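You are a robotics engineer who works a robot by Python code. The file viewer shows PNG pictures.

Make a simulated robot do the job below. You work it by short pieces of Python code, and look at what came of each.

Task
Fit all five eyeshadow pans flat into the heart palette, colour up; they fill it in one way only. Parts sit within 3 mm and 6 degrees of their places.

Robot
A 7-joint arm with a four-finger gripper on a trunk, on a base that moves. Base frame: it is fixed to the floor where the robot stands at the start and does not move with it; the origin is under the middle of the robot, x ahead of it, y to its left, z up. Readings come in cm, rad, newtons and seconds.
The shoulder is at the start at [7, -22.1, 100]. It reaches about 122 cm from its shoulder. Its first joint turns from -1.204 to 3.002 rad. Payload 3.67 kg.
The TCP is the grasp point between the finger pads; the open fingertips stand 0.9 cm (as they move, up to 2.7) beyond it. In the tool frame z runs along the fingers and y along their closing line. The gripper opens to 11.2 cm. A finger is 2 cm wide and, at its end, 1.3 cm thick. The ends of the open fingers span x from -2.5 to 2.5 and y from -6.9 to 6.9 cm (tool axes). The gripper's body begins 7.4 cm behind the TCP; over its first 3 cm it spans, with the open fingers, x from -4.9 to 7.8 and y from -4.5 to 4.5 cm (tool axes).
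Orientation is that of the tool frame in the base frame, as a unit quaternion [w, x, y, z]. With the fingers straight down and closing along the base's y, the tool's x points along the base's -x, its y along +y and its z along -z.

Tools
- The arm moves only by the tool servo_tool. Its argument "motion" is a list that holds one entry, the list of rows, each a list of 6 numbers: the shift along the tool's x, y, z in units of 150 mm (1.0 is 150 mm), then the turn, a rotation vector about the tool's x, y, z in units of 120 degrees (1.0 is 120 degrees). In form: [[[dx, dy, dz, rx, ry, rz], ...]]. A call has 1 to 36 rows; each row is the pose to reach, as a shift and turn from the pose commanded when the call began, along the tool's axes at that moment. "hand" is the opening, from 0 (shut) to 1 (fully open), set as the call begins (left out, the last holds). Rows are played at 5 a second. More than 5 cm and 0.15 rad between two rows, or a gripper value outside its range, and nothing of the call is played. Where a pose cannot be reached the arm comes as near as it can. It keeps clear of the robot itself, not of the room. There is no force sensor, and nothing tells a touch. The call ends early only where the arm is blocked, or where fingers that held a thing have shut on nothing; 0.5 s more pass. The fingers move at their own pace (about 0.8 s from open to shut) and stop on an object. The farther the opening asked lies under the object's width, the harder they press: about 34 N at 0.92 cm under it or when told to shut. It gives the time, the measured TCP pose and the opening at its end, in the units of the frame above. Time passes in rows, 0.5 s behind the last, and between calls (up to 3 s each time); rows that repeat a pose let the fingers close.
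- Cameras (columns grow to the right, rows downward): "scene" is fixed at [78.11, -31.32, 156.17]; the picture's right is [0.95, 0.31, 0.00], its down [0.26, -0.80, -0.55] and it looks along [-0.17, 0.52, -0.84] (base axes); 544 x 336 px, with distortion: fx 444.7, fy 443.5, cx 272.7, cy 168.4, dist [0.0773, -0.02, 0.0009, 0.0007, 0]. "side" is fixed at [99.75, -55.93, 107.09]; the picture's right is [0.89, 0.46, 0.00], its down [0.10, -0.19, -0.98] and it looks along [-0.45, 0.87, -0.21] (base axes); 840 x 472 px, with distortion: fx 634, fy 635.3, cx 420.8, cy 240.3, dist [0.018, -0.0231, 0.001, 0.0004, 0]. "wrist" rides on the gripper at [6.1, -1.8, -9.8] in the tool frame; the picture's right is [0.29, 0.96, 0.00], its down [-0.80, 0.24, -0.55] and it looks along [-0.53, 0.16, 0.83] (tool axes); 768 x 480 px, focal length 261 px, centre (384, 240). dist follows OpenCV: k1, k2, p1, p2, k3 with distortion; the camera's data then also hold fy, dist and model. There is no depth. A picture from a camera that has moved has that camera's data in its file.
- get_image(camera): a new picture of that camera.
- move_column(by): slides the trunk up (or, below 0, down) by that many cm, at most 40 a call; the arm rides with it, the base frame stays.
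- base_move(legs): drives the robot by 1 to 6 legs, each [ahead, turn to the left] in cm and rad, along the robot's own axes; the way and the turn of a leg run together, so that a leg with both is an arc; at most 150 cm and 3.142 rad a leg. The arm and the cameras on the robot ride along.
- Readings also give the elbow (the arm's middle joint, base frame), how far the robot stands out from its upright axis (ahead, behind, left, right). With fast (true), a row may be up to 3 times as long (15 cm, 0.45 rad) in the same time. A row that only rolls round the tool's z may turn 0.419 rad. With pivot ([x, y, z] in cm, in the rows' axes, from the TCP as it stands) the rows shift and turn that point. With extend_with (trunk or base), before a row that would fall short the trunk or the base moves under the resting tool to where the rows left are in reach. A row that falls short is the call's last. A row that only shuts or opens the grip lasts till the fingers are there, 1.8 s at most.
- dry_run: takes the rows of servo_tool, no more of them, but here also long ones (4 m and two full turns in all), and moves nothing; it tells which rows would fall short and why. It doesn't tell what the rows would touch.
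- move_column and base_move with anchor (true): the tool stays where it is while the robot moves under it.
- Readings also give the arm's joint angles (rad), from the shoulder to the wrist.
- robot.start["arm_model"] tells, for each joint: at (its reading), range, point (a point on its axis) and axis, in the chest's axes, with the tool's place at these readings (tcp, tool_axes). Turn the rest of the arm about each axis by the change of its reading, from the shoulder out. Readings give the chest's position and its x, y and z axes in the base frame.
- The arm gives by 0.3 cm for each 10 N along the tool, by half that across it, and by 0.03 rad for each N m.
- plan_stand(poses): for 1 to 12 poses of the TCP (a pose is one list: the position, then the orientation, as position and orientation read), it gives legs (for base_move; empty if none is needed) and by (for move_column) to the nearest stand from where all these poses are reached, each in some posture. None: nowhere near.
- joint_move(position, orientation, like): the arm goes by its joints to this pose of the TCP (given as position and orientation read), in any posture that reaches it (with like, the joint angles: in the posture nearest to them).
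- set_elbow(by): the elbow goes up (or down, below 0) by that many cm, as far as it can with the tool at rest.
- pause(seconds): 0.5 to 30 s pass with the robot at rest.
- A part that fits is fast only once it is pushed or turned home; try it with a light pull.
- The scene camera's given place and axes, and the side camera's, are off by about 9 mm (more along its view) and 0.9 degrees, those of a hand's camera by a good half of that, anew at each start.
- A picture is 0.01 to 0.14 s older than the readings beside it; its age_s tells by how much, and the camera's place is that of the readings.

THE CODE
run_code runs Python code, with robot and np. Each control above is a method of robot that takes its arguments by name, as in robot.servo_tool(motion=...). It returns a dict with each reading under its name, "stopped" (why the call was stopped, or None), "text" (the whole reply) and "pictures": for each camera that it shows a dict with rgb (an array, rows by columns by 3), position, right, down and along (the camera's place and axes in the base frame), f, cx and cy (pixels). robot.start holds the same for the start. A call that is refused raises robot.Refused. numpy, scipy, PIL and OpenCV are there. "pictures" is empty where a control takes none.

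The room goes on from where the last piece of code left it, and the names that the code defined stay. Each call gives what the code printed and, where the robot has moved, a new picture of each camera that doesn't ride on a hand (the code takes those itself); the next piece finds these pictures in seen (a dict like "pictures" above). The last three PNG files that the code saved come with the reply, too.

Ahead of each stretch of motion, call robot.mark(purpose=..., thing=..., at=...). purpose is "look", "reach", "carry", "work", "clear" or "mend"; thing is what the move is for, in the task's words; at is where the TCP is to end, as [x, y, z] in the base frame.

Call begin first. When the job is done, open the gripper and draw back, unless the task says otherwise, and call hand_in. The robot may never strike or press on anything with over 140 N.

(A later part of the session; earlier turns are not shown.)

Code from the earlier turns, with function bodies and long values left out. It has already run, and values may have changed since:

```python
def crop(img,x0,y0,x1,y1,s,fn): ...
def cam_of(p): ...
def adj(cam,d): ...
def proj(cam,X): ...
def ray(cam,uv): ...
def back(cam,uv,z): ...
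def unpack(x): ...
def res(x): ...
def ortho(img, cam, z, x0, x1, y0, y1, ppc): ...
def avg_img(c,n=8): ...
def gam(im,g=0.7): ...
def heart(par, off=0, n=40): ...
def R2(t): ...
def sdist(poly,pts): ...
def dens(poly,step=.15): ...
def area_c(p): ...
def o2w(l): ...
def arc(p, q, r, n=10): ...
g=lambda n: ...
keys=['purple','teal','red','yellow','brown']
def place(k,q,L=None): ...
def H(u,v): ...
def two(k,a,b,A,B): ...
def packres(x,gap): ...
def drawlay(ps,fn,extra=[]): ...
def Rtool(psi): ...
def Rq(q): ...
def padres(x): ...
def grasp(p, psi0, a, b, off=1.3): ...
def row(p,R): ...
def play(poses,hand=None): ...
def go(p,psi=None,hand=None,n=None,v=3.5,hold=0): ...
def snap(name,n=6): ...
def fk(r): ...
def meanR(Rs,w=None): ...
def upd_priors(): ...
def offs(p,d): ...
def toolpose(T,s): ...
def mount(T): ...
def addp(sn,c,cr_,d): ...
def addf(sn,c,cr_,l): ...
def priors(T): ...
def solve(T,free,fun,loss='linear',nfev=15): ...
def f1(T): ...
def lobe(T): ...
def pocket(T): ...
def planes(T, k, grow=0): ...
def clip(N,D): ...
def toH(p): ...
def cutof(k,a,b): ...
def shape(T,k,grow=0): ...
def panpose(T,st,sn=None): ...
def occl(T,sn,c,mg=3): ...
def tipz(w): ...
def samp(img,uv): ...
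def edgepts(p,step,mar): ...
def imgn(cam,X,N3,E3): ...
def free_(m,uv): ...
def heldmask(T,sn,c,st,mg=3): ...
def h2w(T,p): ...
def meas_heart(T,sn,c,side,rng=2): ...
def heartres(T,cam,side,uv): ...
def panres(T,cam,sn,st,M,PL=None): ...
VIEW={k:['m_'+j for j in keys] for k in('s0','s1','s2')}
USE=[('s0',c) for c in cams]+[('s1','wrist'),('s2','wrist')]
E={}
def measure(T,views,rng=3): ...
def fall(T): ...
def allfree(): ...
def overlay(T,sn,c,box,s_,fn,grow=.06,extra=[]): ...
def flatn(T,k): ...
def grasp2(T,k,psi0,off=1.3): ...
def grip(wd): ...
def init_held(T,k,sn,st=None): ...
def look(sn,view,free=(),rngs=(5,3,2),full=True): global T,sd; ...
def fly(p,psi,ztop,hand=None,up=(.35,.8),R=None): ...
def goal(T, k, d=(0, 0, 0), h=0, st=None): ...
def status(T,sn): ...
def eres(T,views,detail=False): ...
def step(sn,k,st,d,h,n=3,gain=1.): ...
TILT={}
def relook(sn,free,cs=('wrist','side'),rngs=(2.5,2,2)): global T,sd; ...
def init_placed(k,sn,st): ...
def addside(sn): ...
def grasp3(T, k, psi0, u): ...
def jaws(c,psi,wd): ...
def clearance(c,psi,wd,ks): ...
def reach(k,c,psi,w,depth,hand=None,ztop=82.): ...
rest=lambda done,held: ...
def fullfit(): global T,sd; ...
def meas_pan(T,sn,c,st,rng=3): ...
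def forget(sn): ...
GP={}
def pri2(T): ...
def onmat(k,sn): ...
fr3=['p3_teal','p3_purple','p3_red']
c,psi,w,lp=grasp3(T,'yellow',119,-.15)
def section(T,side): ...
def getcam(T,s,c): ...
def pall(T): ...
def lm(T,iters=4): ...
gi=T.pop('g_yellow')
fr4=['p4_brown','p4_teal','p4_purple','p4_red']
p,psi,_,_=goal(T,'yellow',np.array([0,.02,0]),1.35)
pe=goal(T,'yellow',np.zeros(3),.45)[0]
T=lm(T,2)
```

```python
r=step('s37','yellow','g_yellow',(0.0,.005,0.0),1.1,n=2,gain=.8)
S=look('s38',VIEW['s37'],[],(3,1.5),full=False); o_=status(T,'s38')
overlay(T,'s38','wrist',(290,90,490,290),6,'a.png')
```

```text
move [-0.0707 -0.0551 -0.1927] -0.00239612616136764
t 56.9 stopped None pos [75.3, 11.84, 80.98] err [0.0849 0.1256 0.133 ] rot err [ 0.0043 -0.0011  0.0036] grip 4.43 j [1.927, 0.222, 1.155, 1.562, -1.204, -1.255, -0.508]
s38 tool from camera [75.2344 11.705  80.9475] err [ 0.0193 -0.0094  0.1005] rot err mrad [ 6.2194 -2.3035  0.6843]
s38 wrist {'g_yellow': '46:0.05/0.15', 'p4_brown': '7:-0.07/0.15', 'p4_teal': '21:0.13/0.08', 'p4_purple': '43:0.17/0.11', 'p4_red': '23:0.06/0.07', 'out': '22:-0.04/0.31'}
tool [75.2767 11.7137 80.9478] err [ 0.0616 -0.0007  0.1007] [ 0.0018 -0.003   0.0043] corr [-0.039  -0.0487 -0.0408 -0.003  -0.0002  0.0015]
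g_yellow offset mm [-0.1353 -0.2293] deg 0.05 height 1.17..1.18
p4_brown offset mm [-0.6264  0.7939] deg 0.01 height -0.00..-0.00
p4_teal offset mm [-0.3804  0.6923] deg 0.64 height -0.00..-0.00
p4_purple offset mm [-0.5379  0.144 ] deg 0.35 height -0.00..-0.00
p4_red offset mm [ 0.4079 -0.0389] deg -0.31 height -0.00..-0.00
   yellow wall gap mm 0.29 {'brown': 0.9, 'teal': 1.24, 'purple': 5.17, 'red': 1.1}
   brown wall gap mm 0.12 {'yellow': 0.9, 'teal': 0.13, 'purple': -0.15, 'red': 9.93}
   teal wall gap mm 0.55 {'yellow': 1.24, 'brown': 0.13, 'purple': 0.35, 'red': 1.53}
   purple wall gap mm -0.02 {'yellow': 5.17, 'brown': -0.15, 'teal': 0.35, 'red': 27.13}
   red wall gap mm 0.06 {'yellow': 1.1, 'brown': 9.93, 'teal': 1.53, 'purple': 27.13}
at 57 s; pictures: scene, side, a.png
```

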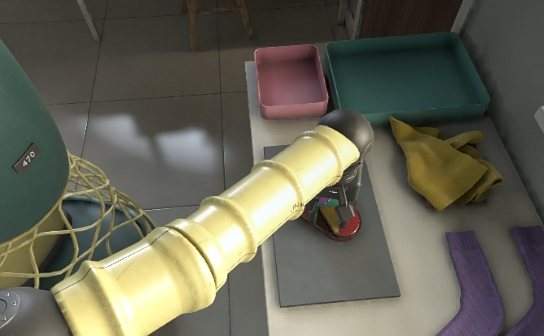

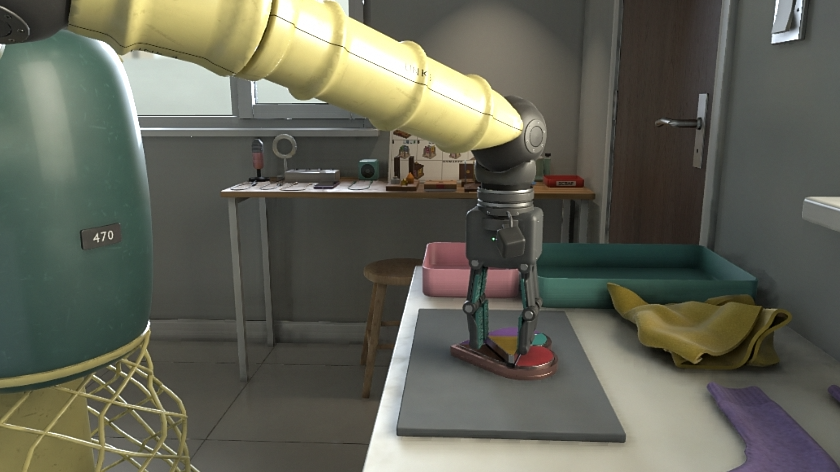

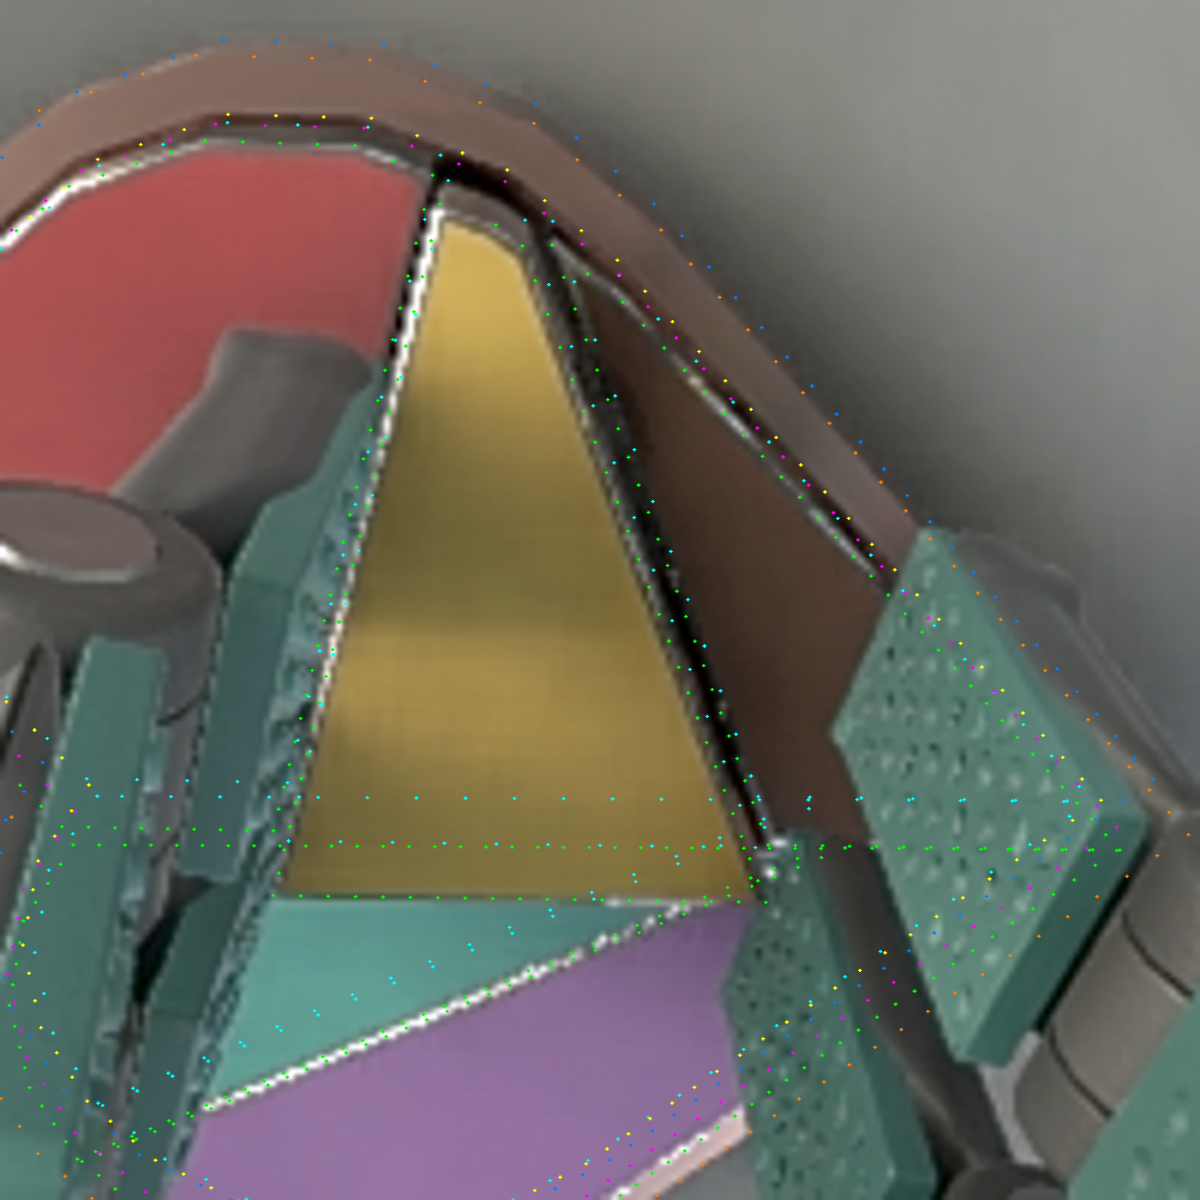

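```python
r=step('s38','yellow','g_yellow',(0.0,.015,0.0),.43,n=3,gain=.85)
```

```text
move [ 0.0066  0.0389 -0.7275] -0.0002076650198921115
t 57.8 stopped None pos [75.29, 11.68, 80.17] err [ 0.0683 -0.0733  0.0504] rot err [0.0028 0.0002 0.0038] grip 4.43 j [1.922, 0.218, 1.148, 1.564, -1.208, -1.246, -0.506]
at 58 s; pictures: scene, side
```

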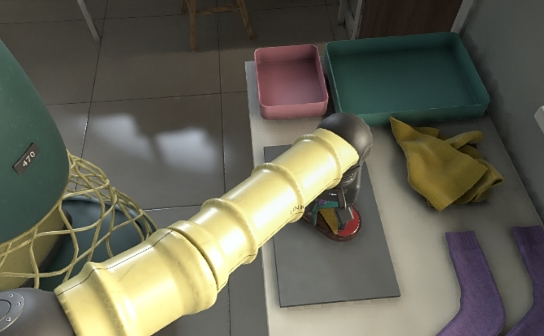

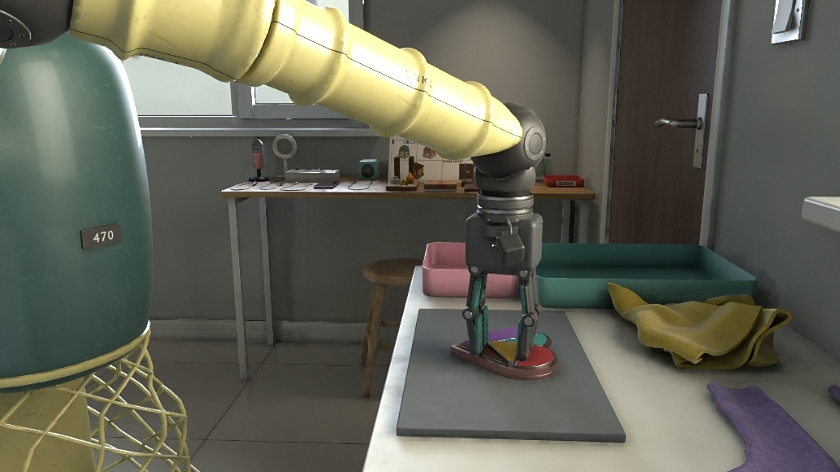

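```python
S=look('s39',VIEW['s37'],[],(3,1.5),full=False); relook('s39',[],rngs=(1.5,)); o_=status(T,'s39')
overlay(T,'s39','wrist',(290,90,490,290),6,'a.png'); overlay(T,'s39','side',(435,300,575,390),10,'b.png')
```

```text
s39 tool from camera [75.1551 11.6867 80.102 ] err [-0.0666 -0.0665 -0.0175] rot err mrad [ 4.4302 -0.5004  1.1758]
s39 wrist {'g_yellow': '47:0.05/0.16', 'p4_brown': '23:-0.04/0.19', 'p4_teal': '27:0.08/0.11', 'p4_purple': '43:0.17/0.11', 'p4_red': '26:0.00/0.08', 'out': '23:-0.11/0.39'}
tool [75.2562 11.7025 80.2018] err [ 0.0345 -0.0508  0.0823] [ 0.002  -0.0018  0.0051] corr [ 0.0087 -0.0438  0.0152 -0.0013 -0.0003  0.0007]
s39 wrist {'g_yellow': '47:0.05/0.16', 'p4_brown': '22:-0.04/0.19', 'p4_teal': '26:0.05/0.11', 'p4_purple': '44:0.21/0.11', 'p4_red': '26:-0.01/0.08', 'out': '23:-0.26/0.41'}
s39 side {'g_yellow': '37:0.06/0.08', 'p4_teal': '21:-0.06/0.17', 'p4_purple': '22:-0.08/0.13', 'p4_red': '21:0.20/0.17', 'out': '31:-0.11/0.21'}
g_yellow offset mm [-0.4003 -0.2159] deg 0.08 height 0.41..0.42
p4_brown offset mm [-0.6264  0.7939] deg 0.01 height -0.00..-0.00
p4_teal offset mm [-0.3804  0.6923] deg 0.64 height -0.00..-0.00
p4_purple offset mm [-0.5379  0.144 ] deg 0.35 height -0.00..-0.00
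p4_red offset mm [ 0.4079 -0.0389] deg -0.31 height -0.00..-0.00
   yellow wall gap mm 0.16 {'brown': 0.64, 'teal': 1.23, 'purple': 5.03, 'red': 1.35}
   brown wall gap mm 0.12 {'yellow': 0.64, 'teal': 0.13, 'purple': -0.15, 'red': 9.93}
   teal wall gap mm 0.55 {'yellow': 1.23, 'brown': 0.13, 'purple': 0.35, 'red': 1.53}
   purple wall gap mm -0.02 {'yellow': 5.03, 'brown': -0.15, 'teal': 0.35, 'red': 27.13}
   red wall gap mm 0.06 {'yellow': 1.35, 'brown': 9.93, 'teal': 1.53, 'purple': 27.13}
at 58 s; pictures: a.png, b.png
```

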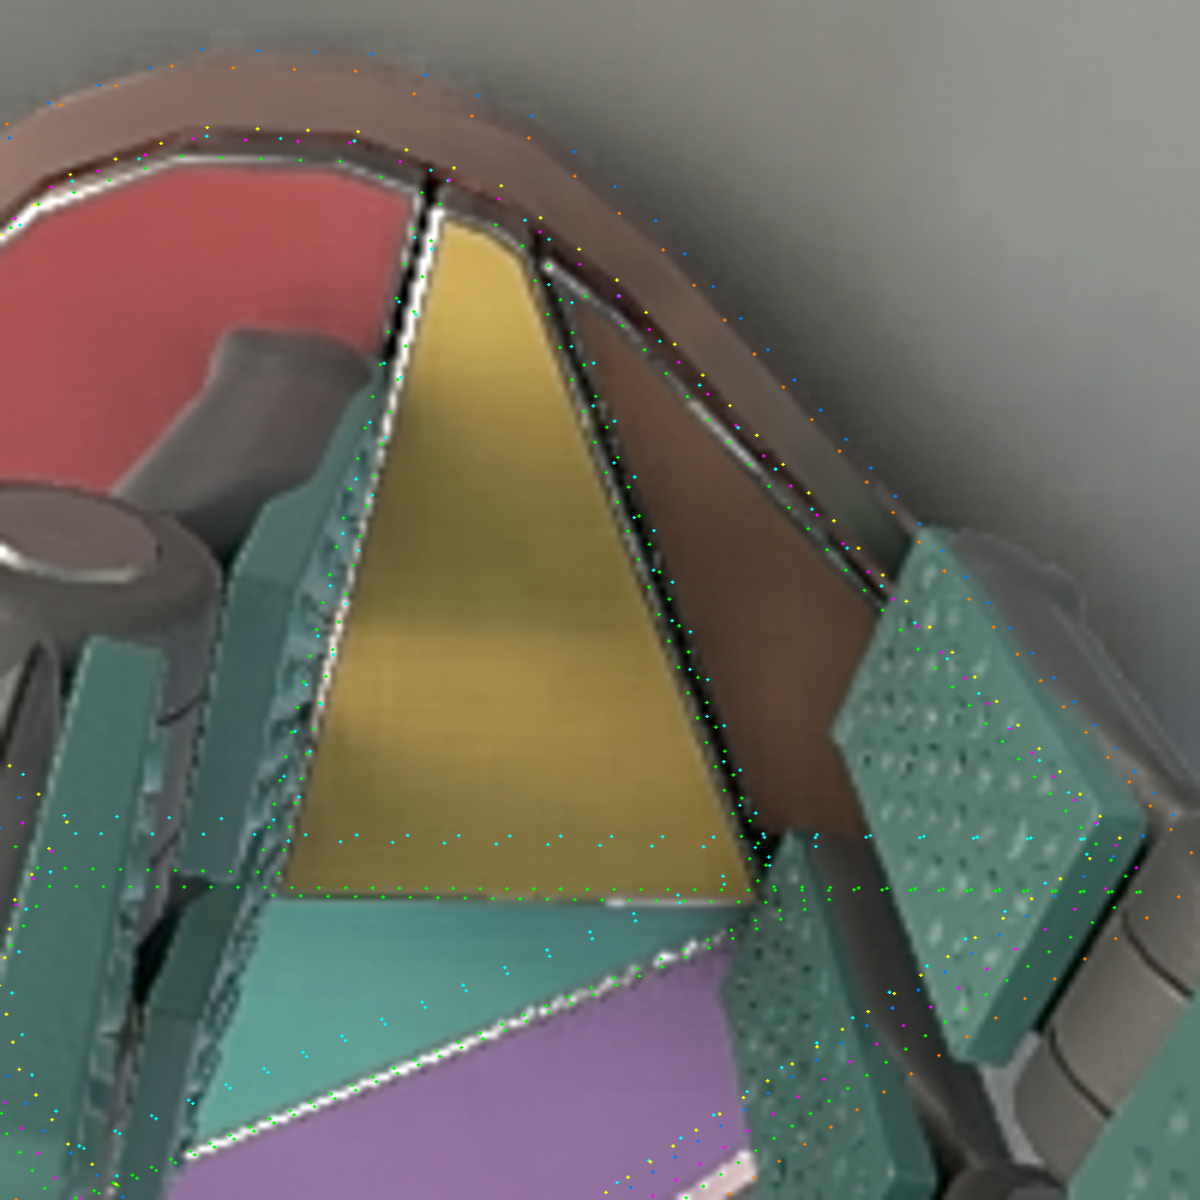

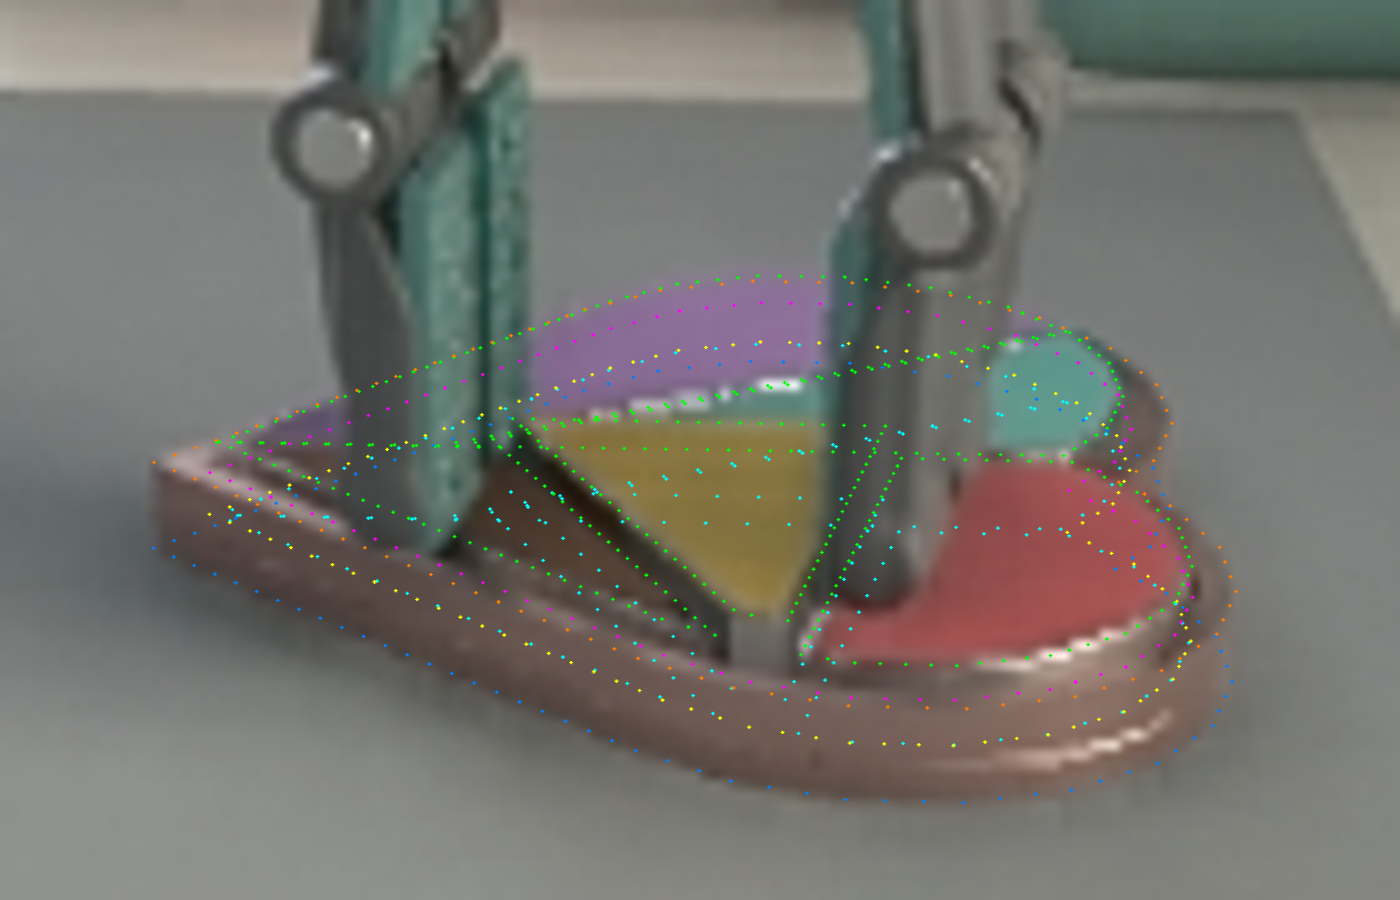

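```python
robot.mark(purpose='clear',thing='yellow eyeshadow pan',at=[70.,12.,93.])
r=grip(5.8)
init_placed('yellow','s39','g_yellow')
S=look('s40',['p_yellow']+fr4,['p_yellow'],(3,1.5),full=False); relook('s40',['p_yellow'],rngs=(1.5,)); o_=status(T,'s40')
overlay(T,'s40','wrist',(250,80,550,320),5,'a.png'); overlay(T,'s40','side',(435,300,575,390),10,'b.png')
```

```text
t 58.3 stopped None pos [75.29, 11.68, 80.13] err [ 0.0683 -0.0733  0.0104] rot err [ 0.0015 -0.0013 -0.0033] grip 5.83 j [1.923, 0.218, 1.147, 1.564, -1.206, -1.244, -0.497]
s40 tool from camera [75.2489 11.6598 80.1968] err [ 0.0272 -0.0935  0.0773] rot err mrad [ 5.3014 -0.6219 -7.8982]
s40 wrist {'p_yellow': '69:0.14/0.15', 'p4_brown': '36:-0.09/0.18', 'p4_teal': '51:-0.02/0.10', 'p4_purple': '45:0.22/0.10', 'p4_red': '41:-0.05/0.06', 'out': '16:-0.06/0.32'}
tool [75.2404 11.7043 80.1579] err [ 0.0187 -0.049   0.0383] [ 0.0027 -0.0018 -0.0041] corr [-0.0375 -0.0385 -0.0563 -0.0013  0.0001  0.0006]
p_yellow [75.8628 11.5889  0.4163] [0.0036 0.0045 0.0016]
s40 wrist {'p_yellow': '69:0.15/0.15', 'p4_brown': '36:-0.09/0.19', 'p4_teal': '51:-0.02/0.10', 'p4_purple': '46:0.21/0.11', 'p4_red': '41:-0.04/0.06', 'out': '16:-0.20/0.37'}
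s40 side {'p_yellow': '40:-0.09/0.12', 'p4_teal': '42:-0.25/0.20', 'p4_purple': '46:-0.21/0.15', 'p4_red': '26:0.08/0.16', 'out': '35:-0.10/0.21'}
p_yellow [75.8611 11.5884  0.4156] [0.0034 0.0044 0.0015]
p_yellow offset mm [-0.641   0.2878] deg -0.44 height -0.00..-0.00
p4_brown offset mm [-0.6264  0.7939] deg 0.01 height -0.00..-0.00
p4_teal offset mm [-0.3804  0.6923] deg 0.64 height -0.00..-0.00
p4_purple offset mm [-0.5379  0.144 ] deg 0.35 height -0.00..-0.00
p4_red offset mm [ 0.4079 -0.0389] deg -0.31 height -0.00..-0.00
   yellow wall gap mm 0.20 {'brown': 0.4, 'teal': 0.53, 'purple': 4.4, 'red': 1.88}
   brown wall gap mm 0.12 {'yellow': 0.4, 'teal': 0.13, 'purple': -0.15, 'red': 9.93}
   teal wall gap mm 0.55 {'yellow': 0.53, 'brown': 0.13, 'purple': 0.35, 'red': 1.53}
   purple wall gap mm -0.02 {'yellow': 4.4, 'brown': -0.15, 'teal': 0.35, 'red': 27.13}
   red wall gap mm 0.06 {'yellow': 1.88, 'brown': 9.93, 'teal': 1.53, 'purple': 27.13}
at 58 s; pictures: scene, side, a.png, b.png
```

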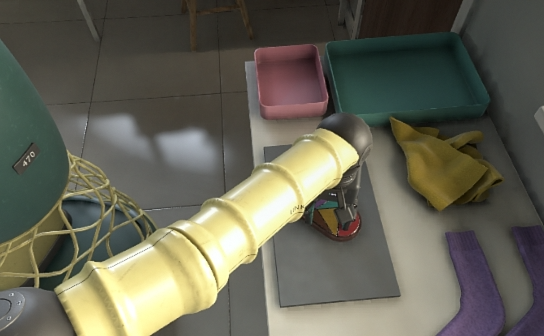

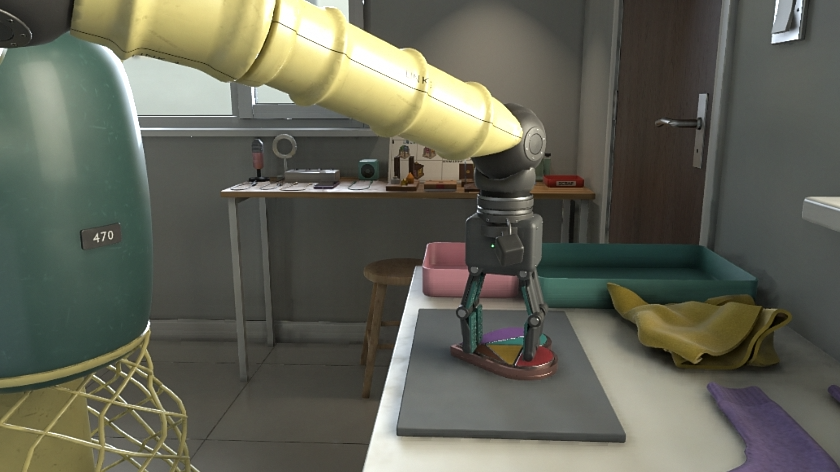

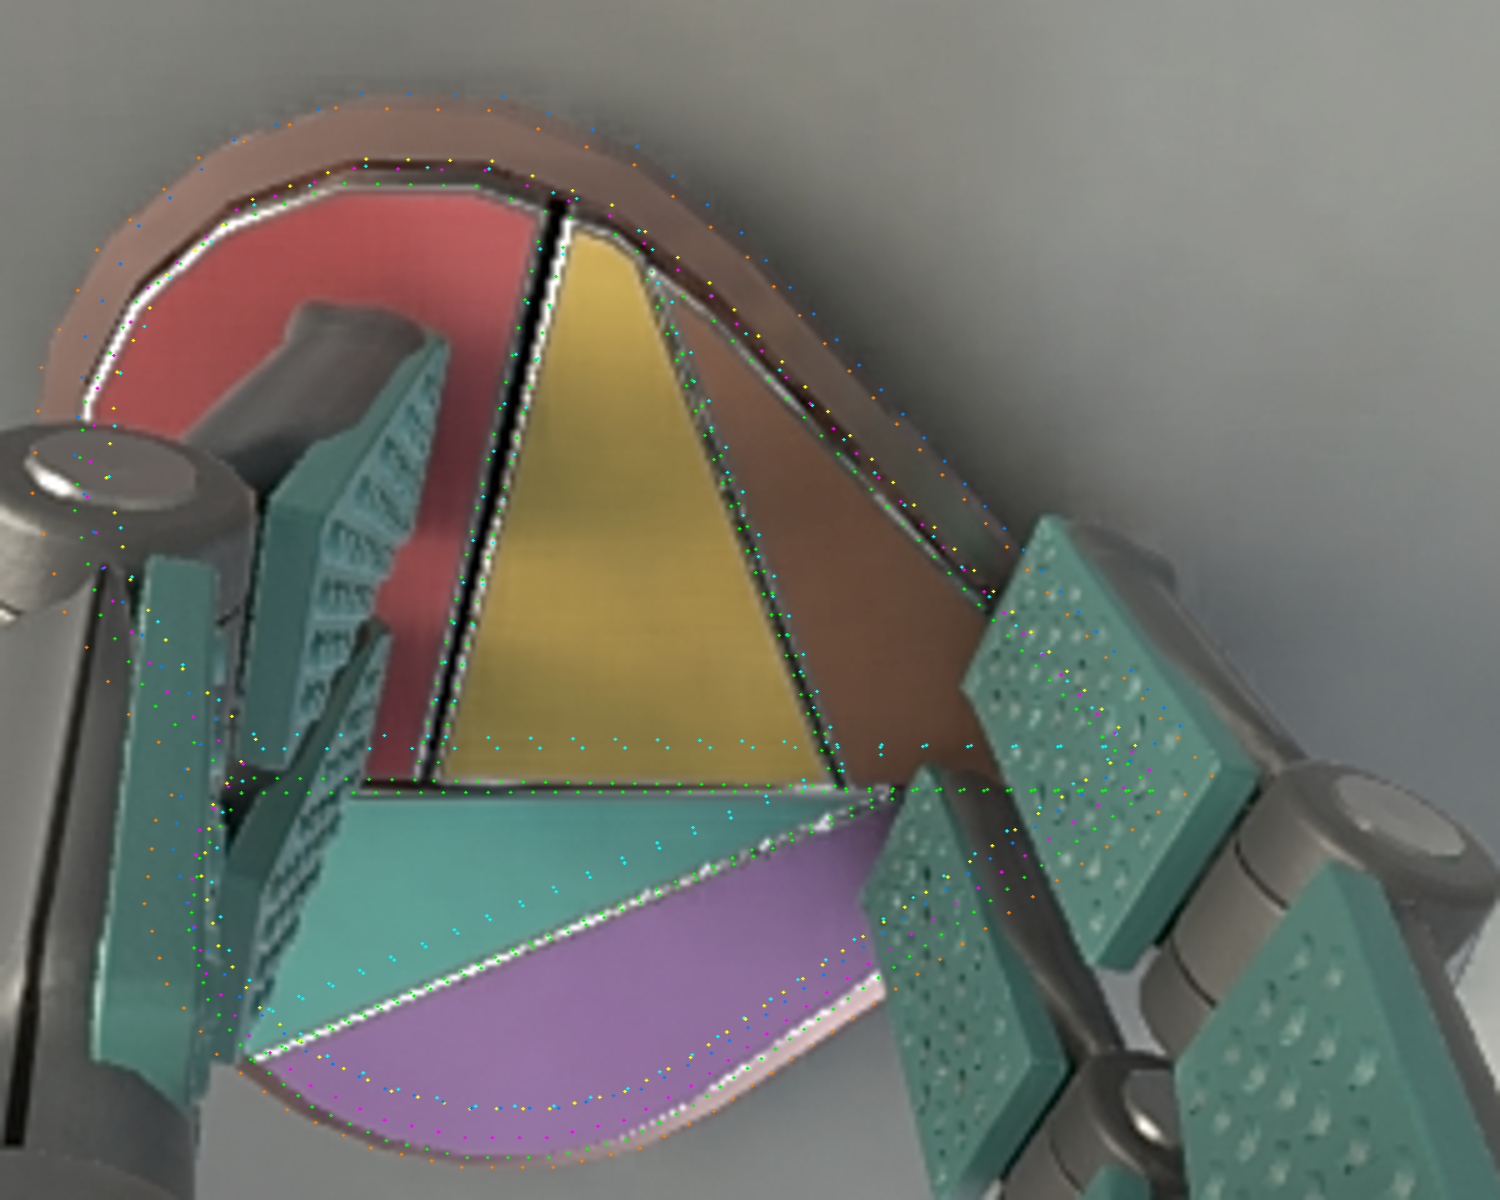

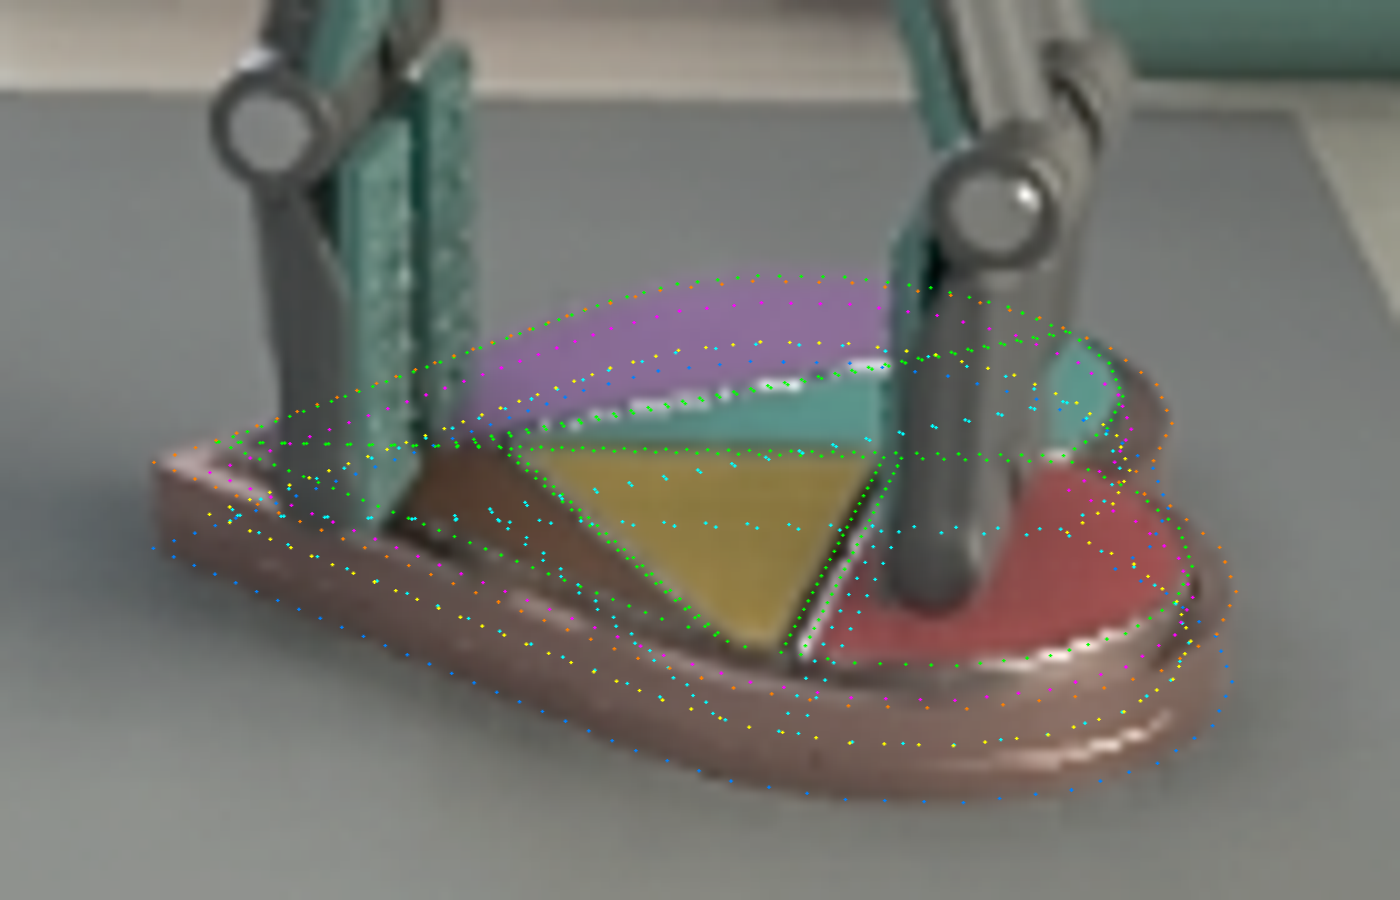

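```python
robot.mark(purpose='clear',thing='heart palette',at=[72.,11.,95.])
r=go([72,11,95],hand=1.)
```

```text
t 60.0 stopped None pos [72.04, 11.2, 94.97] err [ 0.04  0.2  -0.03] rot err [ 0.0045 -0.0039 -0.0033] grip 11.22 j [2.075, 0.264, 1.246, 1.6, -1.084, -1.393, -0.499]
at 60 s; pictures: scene, side
```

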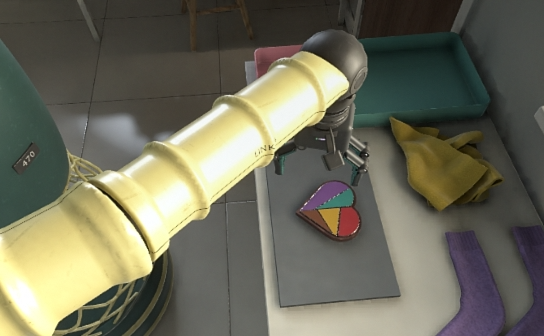

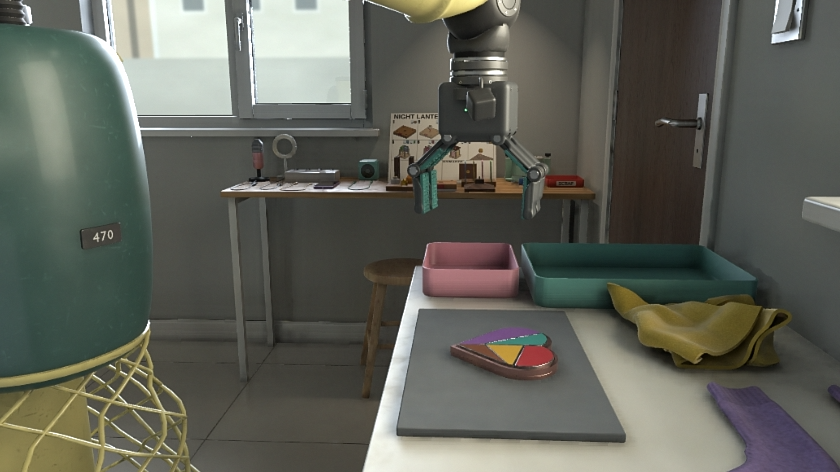

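```python
fr5=['p5_'+k for k in keys]
for k in keys: T['p5_'+k]=T['p_yellow' if k=='yellow' else 'p4_'+k].copy()
S=look('s41',fr5,[],(3,1.5),full=False); relook('s41',fr5,rngs=(1.5,1.5)); status(T,'s41')
p,R=toolpose(T,'s41'); g5=[]
for k in keys:
    pp,Rp=panpose(T,'p5_'+k); M=np.diag([1,-1,-1.])@R.T@Rp; st='g9_'+k; T[st]=np.r_[R.T@(pp-p),np.arctan2(M[1,0],M[0,0]),0,0]; TILT[st]=.1; g5.append(st)
    for c_ in('wrist','side'): E['s41',c_][st]=E['s41',c_].pop('p5_'+k)
vv=[('s41','wrist'),('s41','side')]
U,_,_=solve(T,g5,lambda U:np.concatenate(pri2(U)+eres(U,vv)),'soft_l1',20); VIEW['s41']=g5; status(U,'s41'); VIEW['s41']=fr5
crop(gam(S['side']['rgb']),435,305,575,390,10,'a.png'); crop(S['wrist']['rgb'],230,100,500,300,5,'b.png')
```

```text
s41 tool from camera [72.0491 11.065  94.8799] err [ 0.0491  0.065  -0.1201] rot err mrad [ 6.204  -1.4289 -6.5773]
s41 wrist {'p5_purple': '102:0.05/0.15', 'p5_teal': '81:-0.03/0.09', 'p5_red': '49:0.31/0.17', 'p5_yellow': '45:0.15/0.15', 'p5_brown': '14:-0.22/0.23', 'out': '72:-0.30/0.39'}
tool [72.1046 11.1299 94.9736] err [ 0.1046  0.1299 -0.0264] [ 0.0023 -0.0019 -0.0032] corr [ 0.0004  0.0319  0.0758 -0.0016  0.0006  0.0002]
s41 wrist {'p5_purple': '102:0.09/0.12', 'p5_teal': '81:-0.01/0.09', 'p5_red': '48:0.18/0.10', 'p5_yellow': '45:0.10/0.18', 'p5_brown': '13:-0.03/0.05', 'out': '70:-0.44/0.32'}
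s41 side {'p5_purple': '92:-0.07/0.21', 'p5_teal': '68:-0.25/0.26', 'p5_red': '39:0.06/0.22', 'p5_yellow': '45:0.01/0.09', 'p5_brown': '11:0.06/0.21', 'out': '43:-0.07/0.25'}
p5_purple [73.4343 16.4986  0.4349] [0.0091 0.0112 0.0016]
p5_teal [76.5429 16.0604  0.4338] [0.0072 0.0098 0.0021]
p5_red [79.1835 11.96    0.4225] [0.0062 0.0101 0.0034]
p5_yellow [75.8576 11.5877  0.4116] [0.0061 0.0095 0.0029]
p5_brown [73.0972 10.6729  0.4226] [0.0419 0.0195 0.0106]
p5_purple offset mm [-0.7836  0.0156] deg 0.66 height -0.00..-0.00
p5_teal offset mm [-0.463   0.6377] deg 0.60 height -0.00..-0.00
p5_red offset mm [-0.0083 -0.304 ] deg -0.05 height -0.00..-0.00
p5_yellow offset mm [-0.6756  0.2957] deg -0.67 height -0.00..-0.00
p5_brown offset mm [-1.0807  0.3826] deg -0.04 height -0.00..-0.00
   purple wall gap mm -0.15 {'teal': 0.56, 'red': 27.17, 'yellow': 4.15, 'brown': -0.21}
   teal wall gap mm 0.64 {'purple': 0.56, 'red': 1.77, 'yellow': 0.42, 'brown': 0.52}
   red wall gap mm 0.23 {'purple': 27.17, 'teal': 1.77, 'yellow': 1.36, 'brown': 10.1}
   yellow wall gap mm 0.10 {'purple': 4.15, 'teal': 0.42, 'red': 1.36, 'brown': 0.85}
   brown wall gap mm 0.01 {'purple': -0.21, 'teal': 0.52, 'red': 10.1, 'yellow': 0.85}
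g9_purple offset mm [-0.8778 -0.1659] deg 0.56 height -0.00..0.06
g9_teal offset mm [-0.5036  0.521 ] deg 0.69 height -0.04..0.08
g9_red offset mm [-0.0204 -0.2853] deg -0.04 height -0.05..0.05
g9_yellow offset mm [-0.6866  0.2652] deg -0.65 height -0.01..0.01
g9_brown offset mm [-0.9165  0.4223] deg 0.48 height -0.35..0.08
   purple wall gap mm 0.03 {'teal': 0.63, 'red': 27.02, 'yellow': 4.01, 'brown': -0.49}
   teal wall gap mm 0.87 {'purple': 0.63, 'red': 1.41, 'yellow': -0.0, 'brown': -0.33}
   red wall gap mm 0.20 {'purple': 27.02, 'teal': 1.41, 'yellow': 1.54, 'brown': 10.24}
   yellow wall gap mm 0.09 {'purple': 4.01, 'teal': -0.0, 'red': 1.54, 'brown': 0.36}
   brown wall gap mm -0.14 {'purple': -0.49, 'teal': -0.33, 'red': 10.24, 'yellow': 0.36}
at 60 s; pictures: a.png, b.png
```

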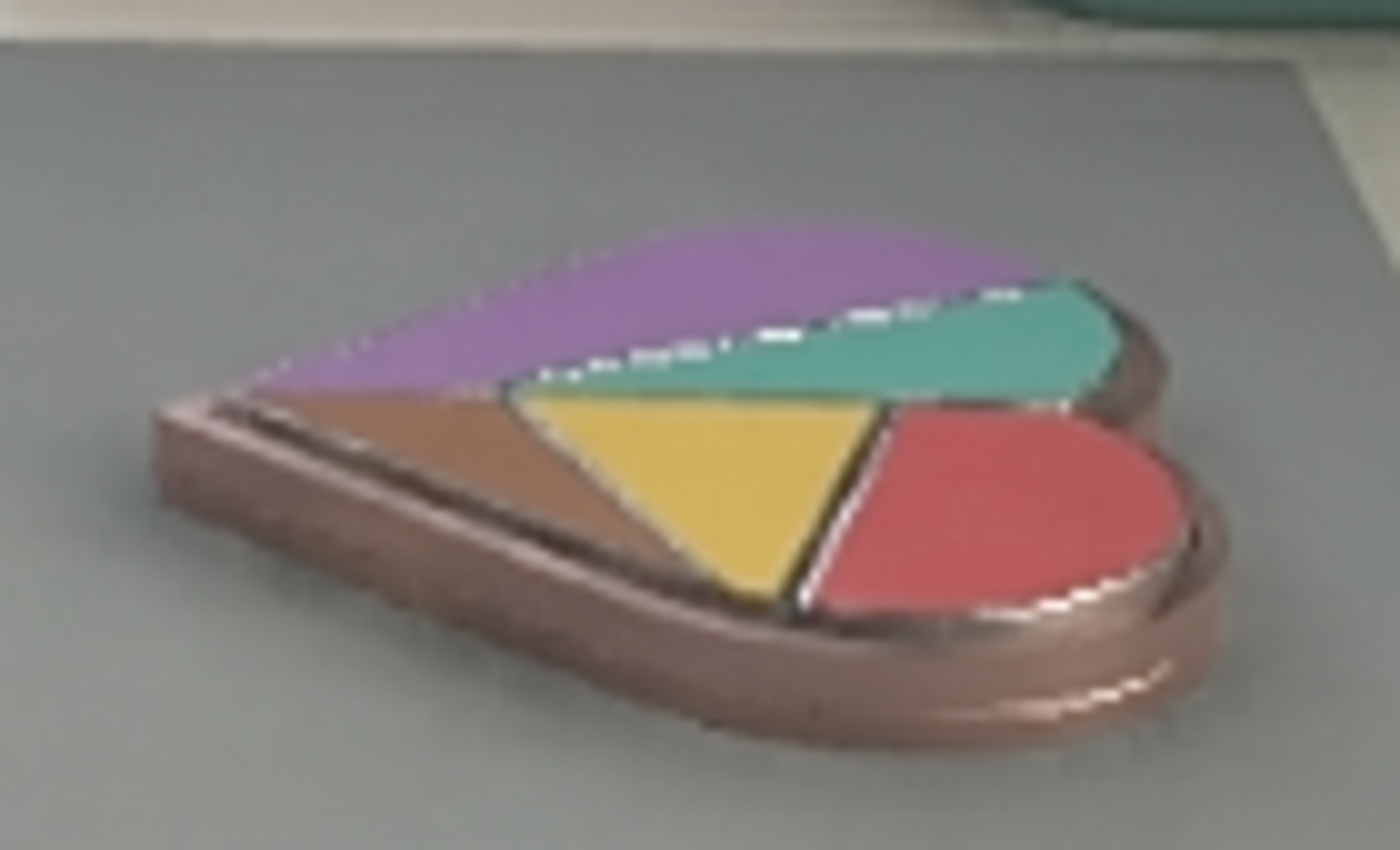

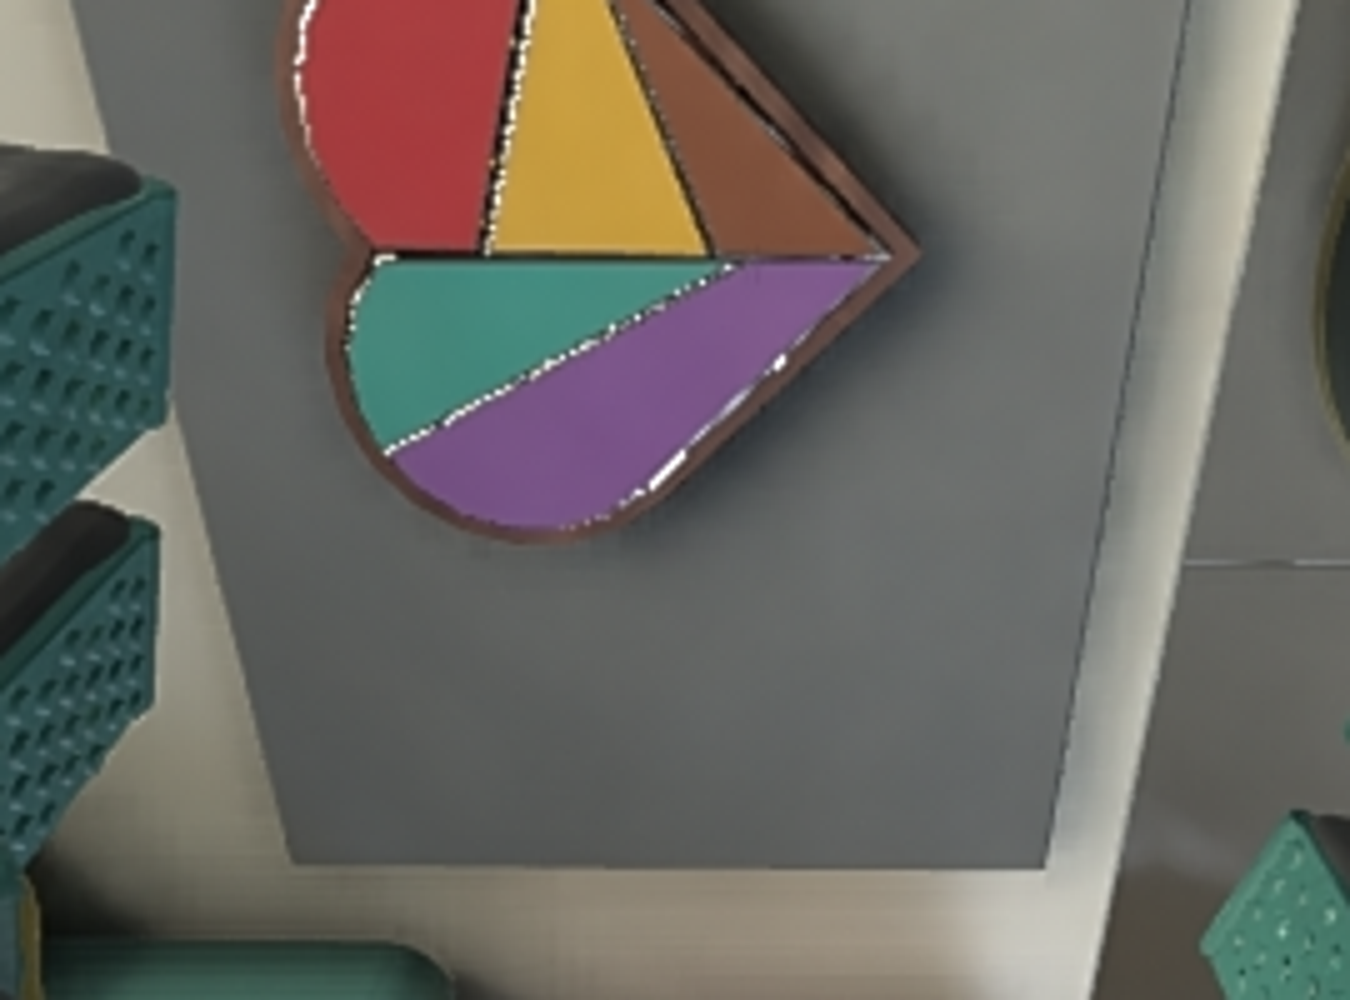

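Request:
hand_in()

```text
Handed in.
```

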